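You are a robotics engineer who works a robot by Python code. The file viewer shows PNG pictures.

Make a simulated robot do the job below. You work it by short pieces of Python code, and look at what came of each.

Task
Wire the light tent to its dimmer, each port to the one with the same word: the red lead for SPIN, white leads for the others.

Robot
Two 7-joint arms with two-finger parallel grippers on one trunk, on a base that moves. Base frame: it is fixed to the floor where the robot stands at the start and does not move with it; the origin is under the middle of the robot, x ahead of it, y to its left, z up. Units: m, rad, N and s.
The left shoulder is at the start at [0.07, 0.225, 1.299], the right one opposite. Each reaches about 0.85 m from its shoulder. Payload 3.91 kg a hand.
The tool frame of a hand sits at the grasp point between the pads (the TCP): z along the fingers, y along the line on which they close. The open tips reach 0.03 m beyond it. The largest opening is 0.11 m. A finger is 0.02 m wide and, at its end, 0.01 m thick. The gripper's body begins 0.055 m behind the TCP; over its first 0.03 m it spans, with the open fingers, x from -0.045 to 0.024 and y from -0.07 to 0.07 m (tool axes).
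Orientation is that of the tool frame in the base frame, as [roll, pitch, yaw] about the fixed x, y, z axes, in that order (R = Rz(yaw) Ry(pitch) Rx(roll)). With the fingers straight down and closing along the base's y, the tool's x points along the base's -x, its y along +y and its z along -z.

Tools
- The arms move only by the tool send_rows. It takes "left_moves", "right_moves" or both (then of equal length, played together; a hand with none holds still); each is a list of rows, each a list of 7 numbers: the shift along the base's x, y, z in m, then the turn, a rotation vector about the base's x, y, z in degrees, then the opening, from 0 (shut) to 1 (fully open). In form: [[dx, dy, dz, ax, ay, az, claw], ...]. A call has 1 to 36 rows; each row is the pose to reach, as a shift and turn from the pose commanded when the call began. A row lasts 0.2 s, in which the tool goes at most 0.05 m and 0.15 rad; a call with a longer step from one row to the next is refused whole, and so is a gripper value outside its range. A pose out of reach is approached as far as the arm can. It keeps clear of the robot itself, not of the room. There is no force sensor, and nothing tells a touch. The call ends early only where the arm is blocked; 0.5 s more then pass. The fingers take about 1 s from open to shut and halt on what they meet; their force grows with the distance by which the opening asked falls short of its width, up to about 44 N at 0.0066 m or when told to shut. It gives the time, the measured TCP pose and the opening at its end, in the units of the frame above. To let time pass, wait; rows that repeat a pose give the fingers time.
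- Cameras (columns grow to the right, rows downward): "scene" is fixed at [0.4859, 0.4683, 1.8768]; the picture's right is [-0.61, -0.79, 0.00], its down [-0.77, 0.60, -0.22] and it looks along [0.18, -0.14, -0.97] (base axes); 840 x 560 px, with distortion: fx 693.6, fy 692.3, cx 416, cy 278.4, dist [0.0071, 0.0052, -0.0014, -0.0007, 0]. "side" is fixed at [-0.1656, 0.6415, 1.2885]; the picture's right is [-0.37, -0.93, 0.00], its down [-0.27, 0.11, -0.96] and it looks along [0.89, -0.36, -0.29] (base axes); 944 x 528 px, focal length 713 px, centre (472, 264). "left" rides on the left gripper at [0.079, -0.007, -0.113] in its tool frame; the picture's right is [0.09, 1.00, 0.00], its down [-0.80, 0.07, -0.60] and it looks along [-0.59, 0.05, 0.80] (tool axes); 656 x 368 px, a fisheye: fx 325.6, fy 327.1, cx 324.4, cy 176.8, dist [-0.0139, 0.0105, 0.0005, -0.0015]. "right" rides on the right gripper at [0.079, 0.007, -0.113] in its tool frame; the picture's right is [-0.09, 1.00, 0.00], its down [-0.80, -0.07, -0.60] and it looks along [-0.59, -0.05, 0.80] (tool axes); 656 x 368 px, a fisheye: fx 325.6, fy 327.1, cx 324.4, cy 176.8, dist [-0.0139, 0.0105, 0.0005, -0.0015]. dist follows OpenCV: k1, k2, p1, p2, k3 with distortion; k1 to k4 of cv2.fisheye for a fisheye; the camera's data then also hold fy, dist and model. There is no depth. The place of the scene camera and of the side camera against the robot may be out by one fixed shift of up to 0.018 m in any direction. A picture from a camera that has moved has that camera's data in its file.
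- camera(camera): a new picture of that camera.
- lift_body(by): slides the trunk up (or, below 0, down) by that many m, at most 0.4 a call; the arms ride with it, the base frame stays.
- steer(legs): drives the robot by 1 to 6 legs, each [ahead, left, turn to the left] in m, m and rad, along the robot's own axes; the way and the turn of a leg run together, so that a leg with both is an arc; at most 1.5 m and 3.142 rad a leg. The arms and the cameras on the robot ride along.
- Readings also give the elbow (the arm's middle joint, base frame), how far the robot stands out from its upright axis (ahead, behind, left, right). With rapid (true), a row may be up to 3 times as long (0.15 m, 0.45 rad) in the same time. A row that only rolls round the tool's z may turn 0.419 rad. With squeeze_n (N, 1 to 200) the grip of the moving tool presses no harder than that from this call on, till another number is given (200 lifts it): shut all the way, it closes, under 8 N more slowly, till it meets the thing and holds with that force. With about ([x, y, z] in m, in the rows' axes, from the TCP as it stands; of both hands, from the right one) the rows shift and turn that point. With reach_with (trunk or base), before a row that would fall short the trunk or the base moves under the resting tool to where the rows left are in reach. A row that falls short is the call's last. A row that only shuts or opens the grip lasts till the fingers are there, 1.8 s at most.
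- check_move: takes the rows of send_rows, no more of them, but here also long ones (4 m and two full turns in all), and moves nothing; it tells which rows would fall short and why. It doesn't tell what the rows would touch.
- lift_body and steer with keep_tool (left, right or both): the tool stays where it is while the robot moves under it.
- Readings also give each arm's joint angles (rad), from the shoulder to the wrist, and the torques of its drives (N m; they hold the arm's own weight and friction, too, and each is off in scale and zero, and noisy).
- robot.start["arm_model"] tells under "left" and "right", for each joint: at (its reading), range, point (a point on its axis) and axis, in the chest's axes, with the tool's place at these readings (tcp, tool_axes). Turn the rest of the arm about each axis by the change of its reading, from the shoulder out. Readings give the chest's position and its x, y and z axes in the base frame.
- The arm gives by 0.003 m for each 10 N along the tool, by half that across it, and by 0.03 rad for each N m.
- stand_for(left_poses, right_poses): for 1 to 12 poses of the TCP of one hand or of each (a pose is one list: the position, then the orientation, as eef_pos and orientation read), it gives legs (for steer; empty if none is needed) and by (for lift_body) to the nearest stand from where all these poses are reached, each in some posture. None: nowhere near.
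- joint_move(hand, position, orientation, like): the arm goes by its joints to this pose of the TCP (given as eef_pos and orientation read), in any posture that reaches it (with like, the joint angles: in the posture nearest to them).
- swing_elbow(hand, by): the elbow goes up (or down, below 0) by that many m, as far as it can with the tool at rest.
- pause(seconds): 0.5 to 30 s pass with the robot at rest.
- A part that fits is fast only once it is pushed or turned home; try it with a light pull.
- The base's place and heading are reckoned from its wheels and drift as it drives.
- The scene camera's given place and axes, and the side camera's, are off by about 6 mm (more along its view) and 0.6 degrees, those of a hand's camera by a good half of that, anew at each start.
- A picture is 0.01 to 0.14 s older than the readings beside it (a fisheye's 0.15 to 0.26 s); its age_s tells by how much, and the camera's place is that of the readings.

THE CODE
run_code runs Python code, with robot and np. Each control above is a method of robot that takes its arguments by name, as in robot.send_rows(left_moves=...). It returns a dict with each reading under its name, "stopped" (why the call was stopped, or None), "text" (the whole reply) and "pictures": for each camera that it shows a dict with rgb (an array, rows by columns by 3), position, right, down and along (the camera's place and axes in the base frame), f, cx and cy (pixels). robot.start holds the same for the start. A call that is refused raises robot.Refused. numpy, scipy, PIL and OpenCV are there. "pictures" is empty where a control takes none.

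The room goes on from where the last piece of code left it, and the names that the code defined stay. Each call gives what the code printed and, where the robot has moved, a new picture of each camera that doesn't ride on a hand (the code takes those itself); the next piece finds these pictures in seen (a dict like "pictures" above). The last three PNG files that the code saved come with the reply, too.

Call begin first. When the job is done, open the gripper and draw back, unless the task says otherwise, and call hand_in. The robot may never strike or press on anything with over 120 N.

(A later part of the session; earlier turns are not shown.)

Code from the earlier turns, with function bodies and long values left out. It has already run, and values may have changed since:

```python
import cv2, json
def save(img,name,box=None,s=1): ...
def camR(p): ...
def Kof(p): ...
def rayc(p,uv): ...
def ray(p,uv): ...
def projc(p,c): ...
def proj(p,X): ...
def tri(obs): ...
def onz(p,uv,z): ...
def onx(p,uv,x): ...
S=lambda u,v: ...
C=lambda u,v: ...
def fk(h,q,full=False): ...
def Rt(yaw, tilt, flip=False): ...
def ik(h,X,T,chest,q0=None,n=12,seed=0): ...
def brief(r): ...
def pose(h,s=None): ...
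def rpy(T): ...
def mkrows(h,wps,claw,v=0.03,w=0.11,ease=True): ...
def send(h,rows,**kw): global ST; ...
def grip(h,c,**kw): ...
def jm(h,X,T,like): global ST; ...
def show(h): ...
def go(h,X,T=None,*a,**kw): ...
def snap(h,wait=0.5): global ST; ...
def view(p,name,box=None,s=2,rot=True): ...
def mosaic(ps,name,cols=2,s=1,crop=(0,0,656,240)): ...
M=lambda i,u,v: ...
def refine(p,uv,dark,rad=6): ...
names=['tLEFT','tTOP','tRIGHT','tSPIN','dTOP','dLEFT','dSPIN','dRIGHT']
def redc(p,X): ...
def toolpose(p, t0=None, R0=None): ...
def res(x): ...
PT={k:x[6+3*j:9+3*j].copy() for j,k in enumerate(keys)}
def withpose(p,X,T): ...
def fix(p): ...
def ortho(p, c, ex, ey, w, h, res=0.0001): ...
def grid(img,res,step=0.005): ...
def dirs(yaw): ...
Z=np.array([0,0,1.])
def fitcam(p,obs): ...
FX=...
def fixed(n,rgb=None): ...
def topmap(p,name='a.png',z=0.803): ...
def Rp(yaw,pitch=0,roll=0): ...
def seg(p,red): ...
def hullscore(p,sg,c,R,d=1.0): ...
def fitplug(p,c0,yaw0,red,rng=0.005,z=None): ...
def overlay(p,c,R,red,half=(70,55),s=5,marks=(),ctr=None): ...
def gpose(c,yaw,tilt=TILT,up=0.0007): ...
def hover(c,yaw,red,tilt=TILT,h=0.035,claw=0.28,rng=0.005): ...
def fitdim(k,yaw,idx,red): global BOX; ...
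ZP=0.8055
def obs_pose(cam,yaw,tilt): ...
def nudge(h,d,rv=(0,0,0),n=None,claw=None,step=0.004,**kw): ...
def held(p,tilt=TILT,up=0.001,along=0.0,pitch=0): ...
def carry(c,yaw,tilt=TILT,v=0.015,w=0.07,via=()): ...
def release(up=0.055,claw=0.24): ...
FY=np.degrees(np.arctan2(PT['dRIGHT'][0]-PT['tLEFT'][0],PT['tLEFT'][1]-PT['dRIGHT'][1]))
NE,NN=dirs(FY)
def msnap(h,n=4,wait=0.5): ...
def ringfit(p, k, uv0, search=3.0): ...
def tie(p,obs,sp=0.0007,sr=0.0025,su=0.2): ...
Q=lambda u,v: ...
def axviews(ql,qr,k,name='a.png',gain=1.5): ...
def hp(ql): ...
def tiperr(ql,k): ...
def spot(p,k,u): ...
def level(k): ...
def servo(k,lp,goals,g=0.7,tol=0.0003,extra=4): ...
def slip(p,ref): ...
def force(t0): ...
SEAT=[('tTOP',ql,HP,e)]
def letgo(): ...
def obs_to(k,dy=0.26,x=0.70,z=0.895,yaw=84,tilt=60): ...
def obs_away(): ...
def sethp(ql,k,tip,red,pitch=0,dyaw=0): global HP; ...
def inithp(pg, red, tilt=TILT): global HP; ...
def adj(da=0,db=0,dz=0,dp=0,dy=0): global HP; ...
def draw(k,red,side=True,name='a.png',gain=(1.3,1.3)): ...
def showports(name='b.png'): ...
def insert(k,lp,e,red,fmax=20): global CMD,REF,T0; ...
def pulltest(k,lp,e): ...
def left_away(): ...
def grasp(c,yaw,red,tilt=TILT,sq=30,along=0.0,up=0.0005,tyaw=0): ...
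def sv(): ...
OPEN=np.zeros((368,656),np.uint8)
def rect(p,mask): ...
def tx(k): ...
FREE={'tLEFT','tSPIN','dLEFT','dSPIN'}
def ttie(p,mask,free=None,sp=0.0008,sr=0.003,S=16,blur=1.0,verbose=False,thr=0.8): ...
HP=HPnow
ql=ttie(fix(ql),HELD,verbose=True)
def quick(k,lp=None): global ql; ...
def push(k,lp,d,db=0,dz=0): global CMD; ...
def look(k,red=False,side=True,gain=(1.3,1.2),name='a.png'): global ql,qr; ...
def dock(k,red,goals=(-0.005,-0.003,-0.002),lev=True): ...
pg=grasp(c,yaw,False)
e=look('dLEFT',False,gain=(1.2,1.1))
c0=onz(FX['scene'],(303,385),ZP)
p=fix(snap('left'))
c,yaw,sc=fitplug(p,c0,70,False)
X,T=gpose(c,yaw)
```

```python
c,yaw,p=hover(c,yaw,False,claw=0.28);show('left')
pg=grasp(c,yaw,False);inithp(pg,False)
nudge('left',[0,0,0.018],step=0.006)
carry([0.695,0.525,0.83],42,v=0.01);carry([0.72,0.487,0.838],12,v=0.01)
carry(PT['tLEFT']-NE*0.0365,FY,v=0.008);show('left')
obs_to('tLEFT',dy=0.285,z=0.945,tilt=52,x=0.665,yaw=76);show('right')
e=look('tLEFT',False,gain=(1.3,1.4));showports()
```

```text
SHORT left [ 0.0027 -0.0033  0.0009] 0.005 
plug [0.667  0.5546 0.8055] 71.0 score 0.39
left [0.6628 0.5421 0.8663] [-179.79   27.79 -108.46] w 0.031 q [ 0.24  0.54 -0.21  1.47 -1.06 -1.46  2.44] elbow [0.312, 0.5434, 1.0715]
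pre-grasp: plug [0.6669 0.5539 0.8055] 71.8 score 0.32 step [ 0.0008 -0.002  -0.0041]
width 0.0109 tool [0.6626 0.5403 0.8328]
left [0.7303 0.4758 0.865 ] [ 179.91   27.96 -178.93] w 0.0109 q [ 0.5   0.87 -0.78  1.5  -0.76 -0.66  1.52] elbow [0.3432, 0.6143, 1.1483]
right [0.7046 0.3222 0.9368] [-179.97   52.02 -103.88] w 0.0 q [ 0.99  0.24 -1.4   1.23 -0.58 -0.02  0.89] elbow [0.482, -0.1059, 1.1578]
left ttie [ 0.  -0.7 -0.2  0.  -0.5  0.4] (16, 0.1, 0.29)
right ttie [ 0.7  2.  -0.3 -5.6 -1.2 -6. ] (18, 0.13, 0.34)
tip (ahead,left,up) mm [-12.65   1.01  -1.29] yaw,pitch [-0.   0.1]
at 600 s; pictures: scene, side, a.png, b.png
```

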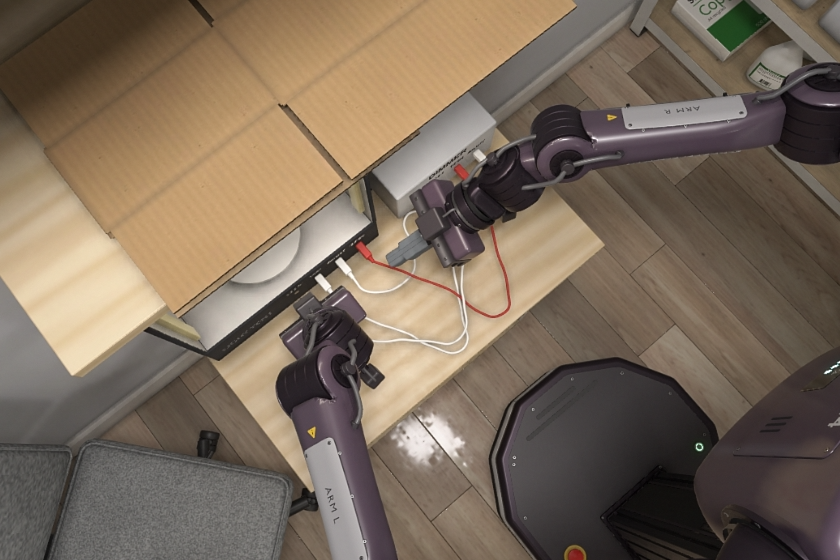

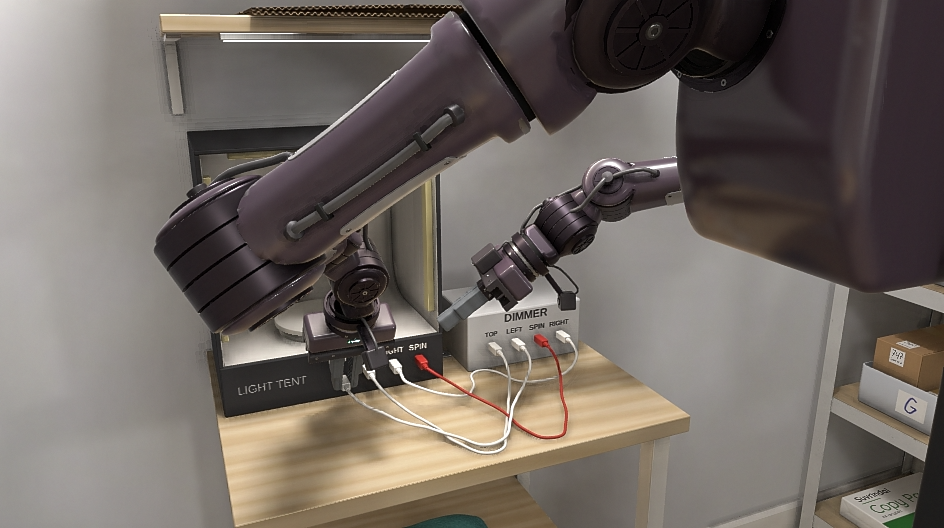

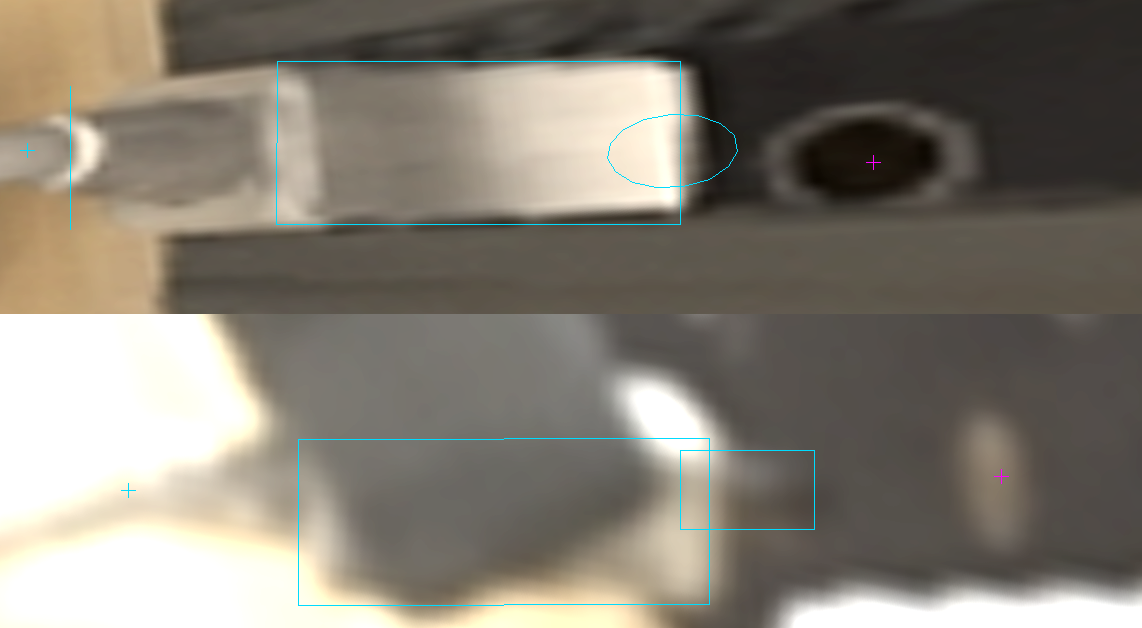

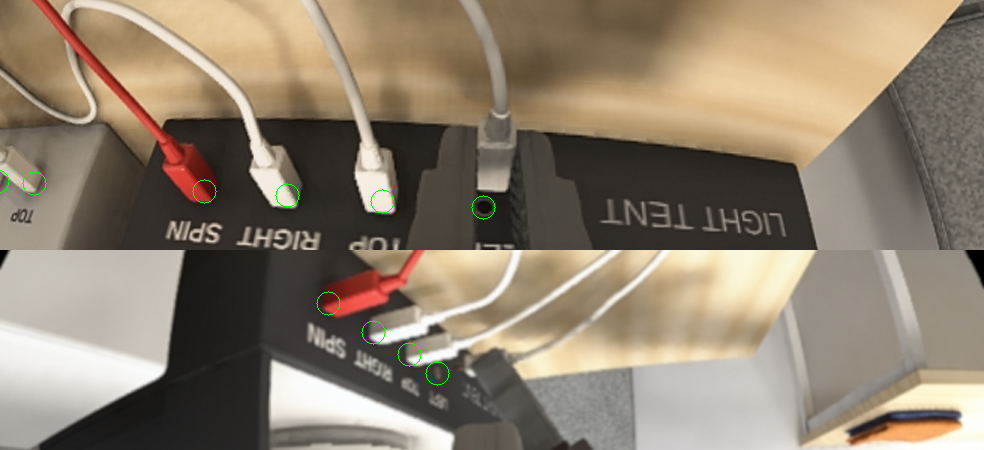

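```python
adj(da=1.4,dz=-0.2,dp=0.4)
ok,e=dock('tLEFT',False,goals=(-0.008,-0.004))
e=look('tLEFT',False,gain=(1.3,1.3))
```

```text
held at [-0.0006  0.0003  0.0314]
tip [-11.24   1.01  -1.28] ang [-0.   0.5] (16, 0.09, 0.31) 
tip [-10.88   0.21   0.15] ang [-0.  0.] (16, 0.1, 0.27) 
tip [-8.22  0.28 -0.76] ang [-0.  0.] (16, 0.12, 0.36) 
tip [-4.13 -0.27 -0.28] ang [0.  0.1] (16, 0.1, 0.31) 
tip [-4.11 -0.19 -0.27] ang [0.  0.1] (15, 0.09, 0.32) 
tip [-1.14 -0.32  0.24] ang [0. 0.] (16, 0.12, 0.42) 
tip [ 0.03 -0.01 -0.14] ang [0.1 0. ] (16, 0.09, 0.31) cmd 0.9 N [ 0.3 -1.6 -0. ] slip 0.0
tip [ 1.59  0.01 -0.14] ang [ 0. -0.] (16, 0.12, 0.35) cmd 2.9 N [ 1.7 -0.9  0.6] slip 0.0
tip [ 2.45  0.02 -0.17] ang [-0.  -0.1] (16, 0.1, 0.3) cmd 4.9 N [ 2.7 -0.4  0.9] slip 0.0
tip [ 3.52  0.02 -0.14] ang [ 0.  -0.1] (16, 0.09, 0.32) cmd 6.9 N [ 3.8 -0.8  0.8] slip 0.0
tip [ 4.31  0.02 -0.16] ang [-0.  -0.4] (16, 0.09, 0.42) cmd 8.9 N [ 5.8 -1.   1.9] slip 0.0
tip [ 5.04 -0.   -0.17] ang [ 0.  -0.6] (16, 0.1, 0.29) cmd 10.9 N [ 7.3 -2.6  1.8] slip 0.0
tip [ 8.55  0.02 -0.21] ang [ 0.1 -0.5] (16, 0.09, 0.31) cmd 12.9 N [ 5.2 -2.3  2.7] slip 0.0
tip [ 9.39  0.03 -0.22] ang [-0.1 -0.5] (16, 0.13, 0.36) cmd 14.9 N [ 6.9 -1.3  2.2] slip 0.0
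tip [ 9.42  0.03 -0.24] ang [-0.2 -0.7] (16, 0.12, 0.36) cmd 16.9 N [11.7 -1.2  2.2] slip 0.0
HOME
tip [ 9.42  0.05 -0.16] ang [0.  0.1] (16, 0.14, 0.34) cmd 9.4 N [-1.9 -0.8  2.5] slip 0.0
tip [ 9.32  0.06 -0.12] ang [0.2 0.3] (16, 0.12, 0.31) cmd 7.2 N [-6.7 -0.8  2.4] slip 0.0
held under pull: True
tip [ 9.3   0.04 -0.18] ang [ 0.1 -0.2] (16, 0.12, 0.39) cmd 13.4 N [ 4.7 -1.9  1.1] slip 0.0
tip [ 9.31  0.04 -0.18] ang [-0.  -0.2] (16, 0.14, 0.36) cmd 10.4 N [ 1.2 -0.5  4.3] slip 0.0
OK
left ttie [-0.4 -0.4  0.1  1.2 -1.2 -0.6] (16, 0.15, 0.33)
right ttie [ 1.2  2.4 -0.8 -4.9 -0.2 -2.2] (12, 0.16, 0.32)
tip (ahead,left,up) mm [ 9.31  0.04 -0.18] yaw,pitch [-0.  -0.2]
at 623 s; pictures: scene, side, a.png
```

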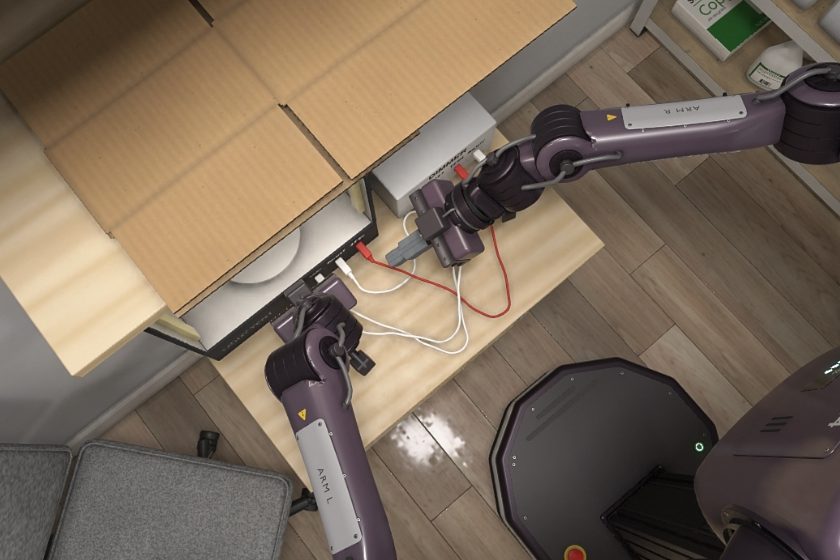

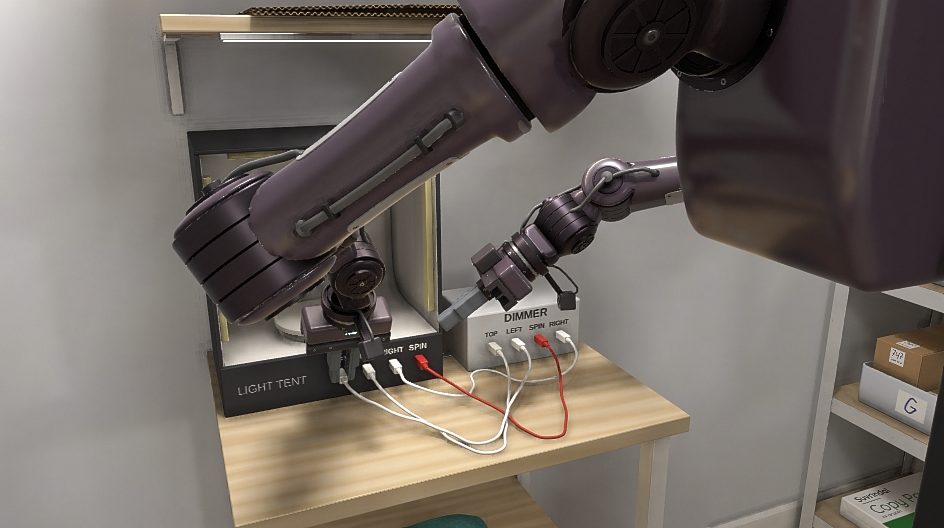

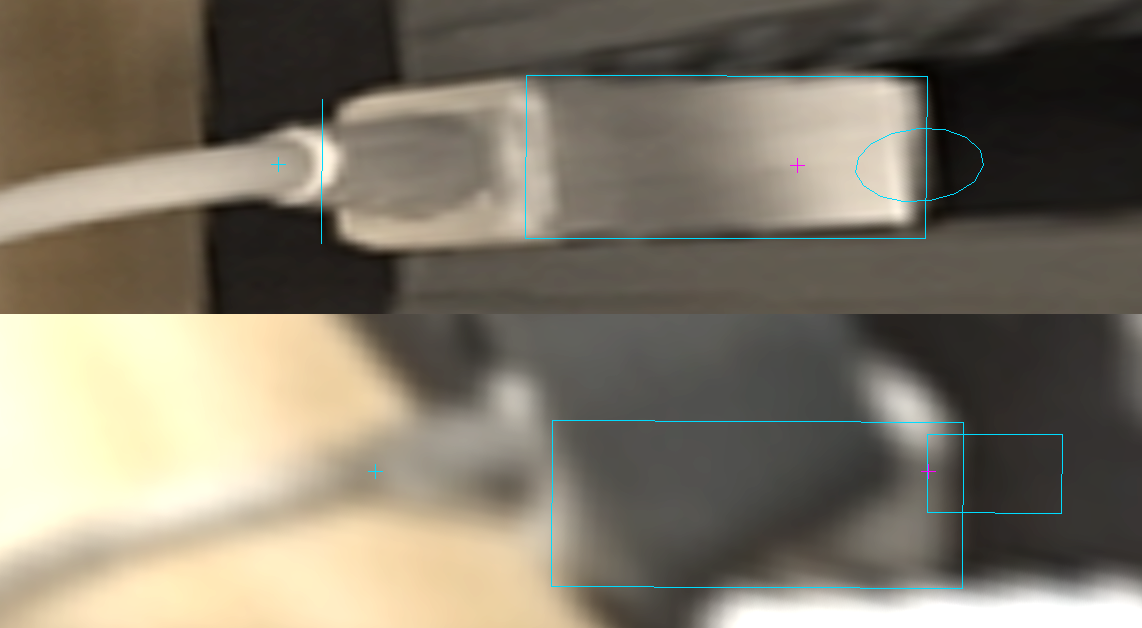

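```python
FREE=set()
letgo();obs_away();grip('right',1.0)
OPEN2=OPEN.copy()
go('left',[0.72,0.45,0.93],Rt(0,15),claw=1.0)
tiles=[];INS=[]
for ks,y in((names[:4],0.418),(names[4:],0.178)):
    go('left',[0.725,y,0.925],Rt(0,16),hold=2)
    q=ttie(fix(msnap('left',2)),OPEN2,S=24,verbose=True);INS.append(q)
    c0=np.mean([PT[k] for k in ks],0)-NE*0.012+Z*0.0057
    im=ortho(q,c0,-NN,NE,0.17,0.06,0.000125).copy();h,w=im.shape[:2]
    for a in (0,-0.0283): v=int(round(h/2-(a+0.012)/0.000125));cv2.line(im,(0,v),(w,v),(0,220,255),1)
    tiles.append(im)
save(np.vstack(tiles),'a.png')
save(np.vstack([q['rgb'][:215,120:540][::-1,::-1] for q in INS]),'b.png',s=2.4)
```

```text
SHORT right [-0.0012  0.0026  0.0016] 0.006 
left ttie [ 0.  -1.1 -0.3 -0.3 -0.6 -0.2] (31, 0.08, 0.26)
SHORT left [ 0.0003 -0.0019 -0.0031] 0.008 
left ttie [ 0.6 -0.3  0.1  0.  -1.7 -1.6] (29, 0.09, 0.4)
at 639 s; pictures: scene, side, a.png, b.png
```

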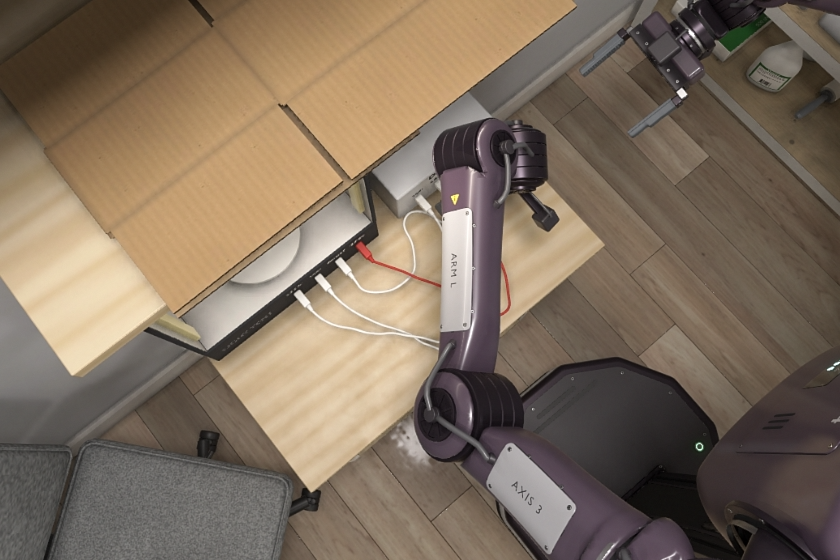

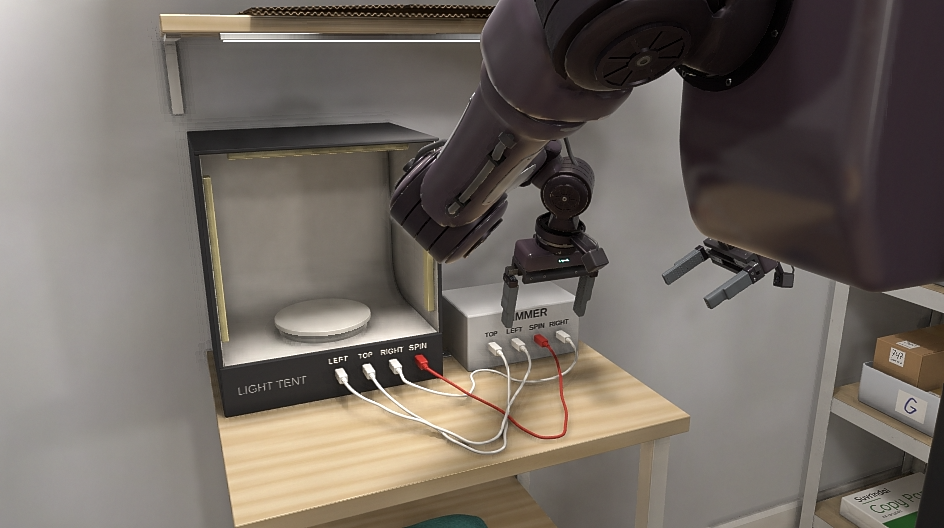

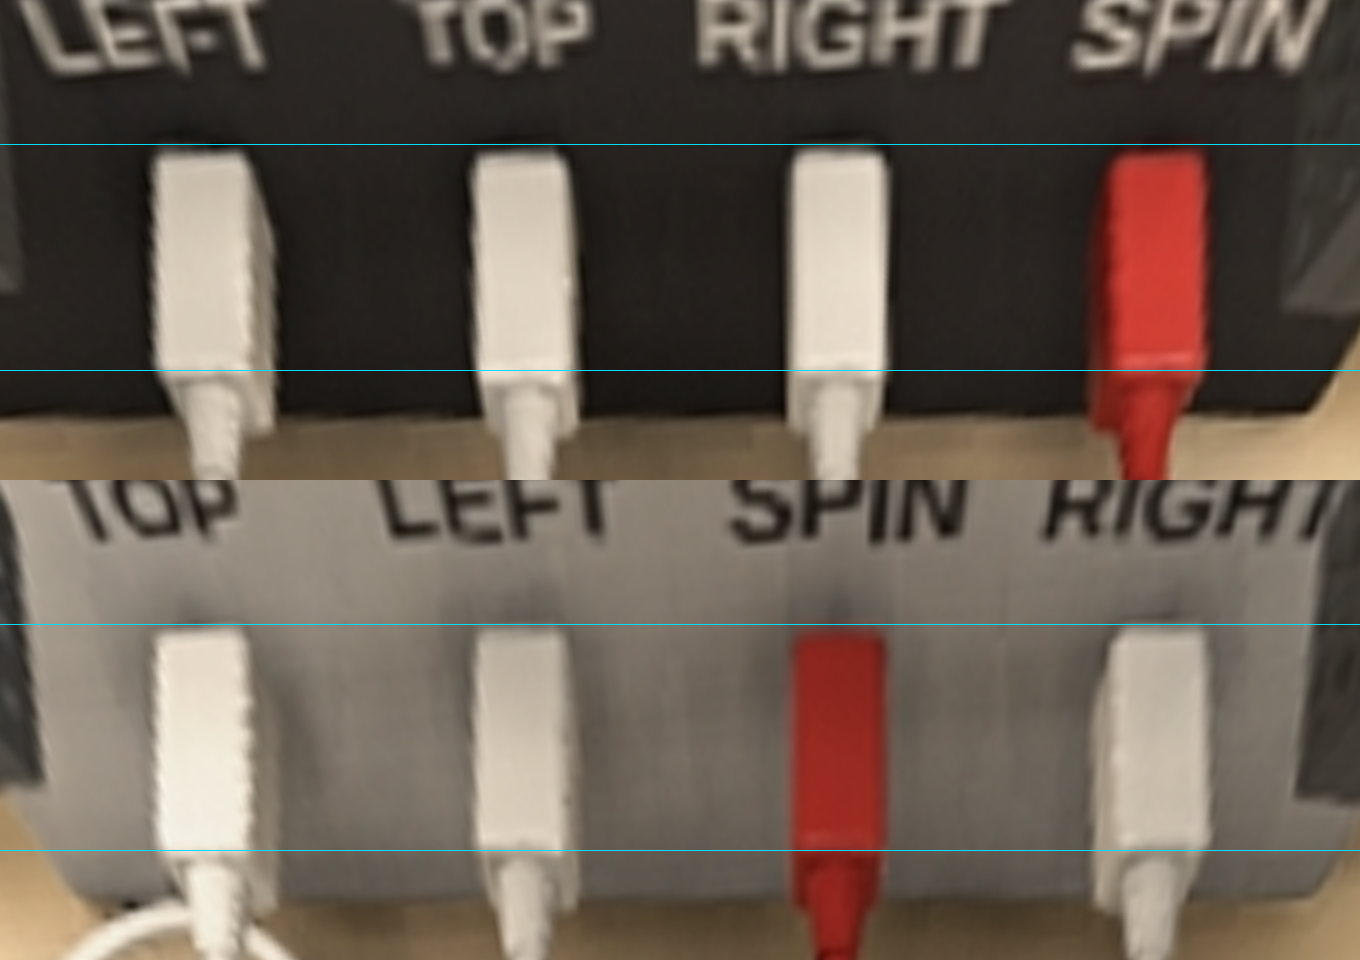

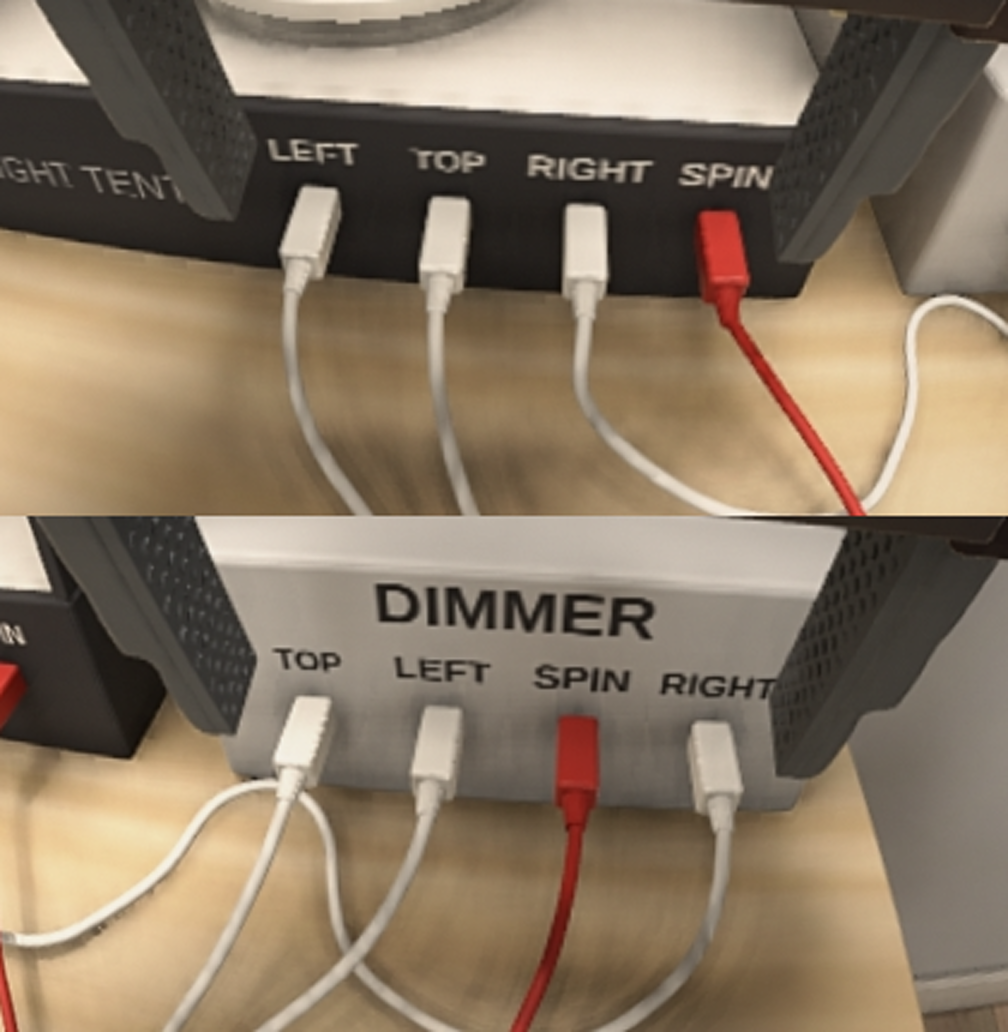

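```python
go('left',[0.66,0.25,0.99],Rt(-10,15));go('left',[0.56,0.68,1.04],Rt(-30,15))
ST=robot.pause(seconds=5);show('left');show('right')
topmap(fixed('scene'),'a.png')
```

```text
SHORT left [ 0.0011  0.0042 -0.0012] 0.003 
left [0.5613 0.684  1.0389] [179.85  15.13 149.94] w 0.11 q [ 1.32  1.72 -1.42  1.74 -1.23  0.14  1.1 ] elbow [0.2091, 0.6931, 1.3267]
right [ 0.6999 -0.0818  0.9313] [179.74  59.64 -95.97] w 0.1098 q [ 1.06  0.94 -1.5   1.12 -0.8   0.89  0.38] elbow [0.4008, -0.2847, 1.2222]
at 650 s; pictures: scene, side, a.png
```

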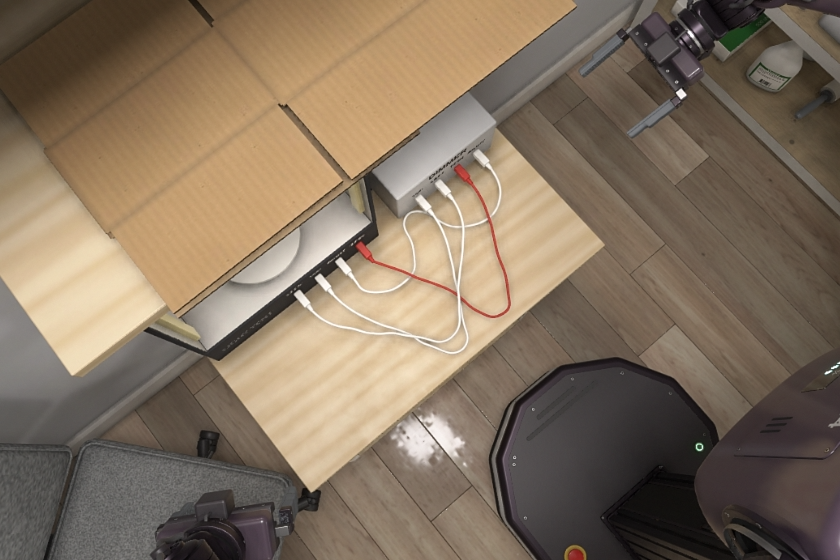

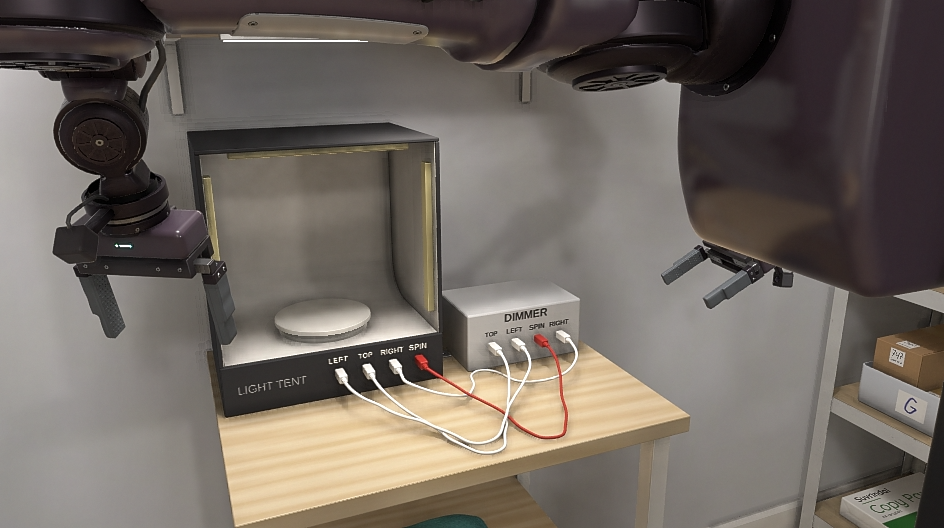

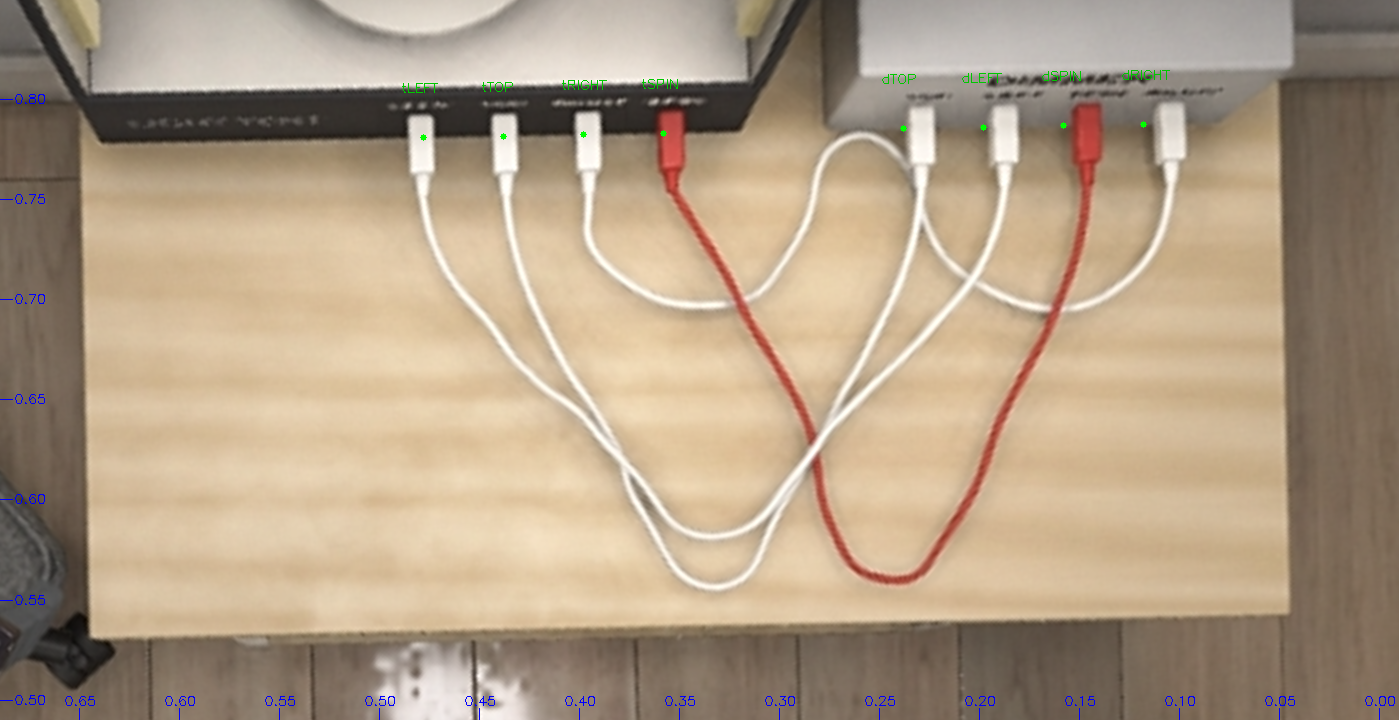

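Request:
hand_in()

```text
Handed in.
```

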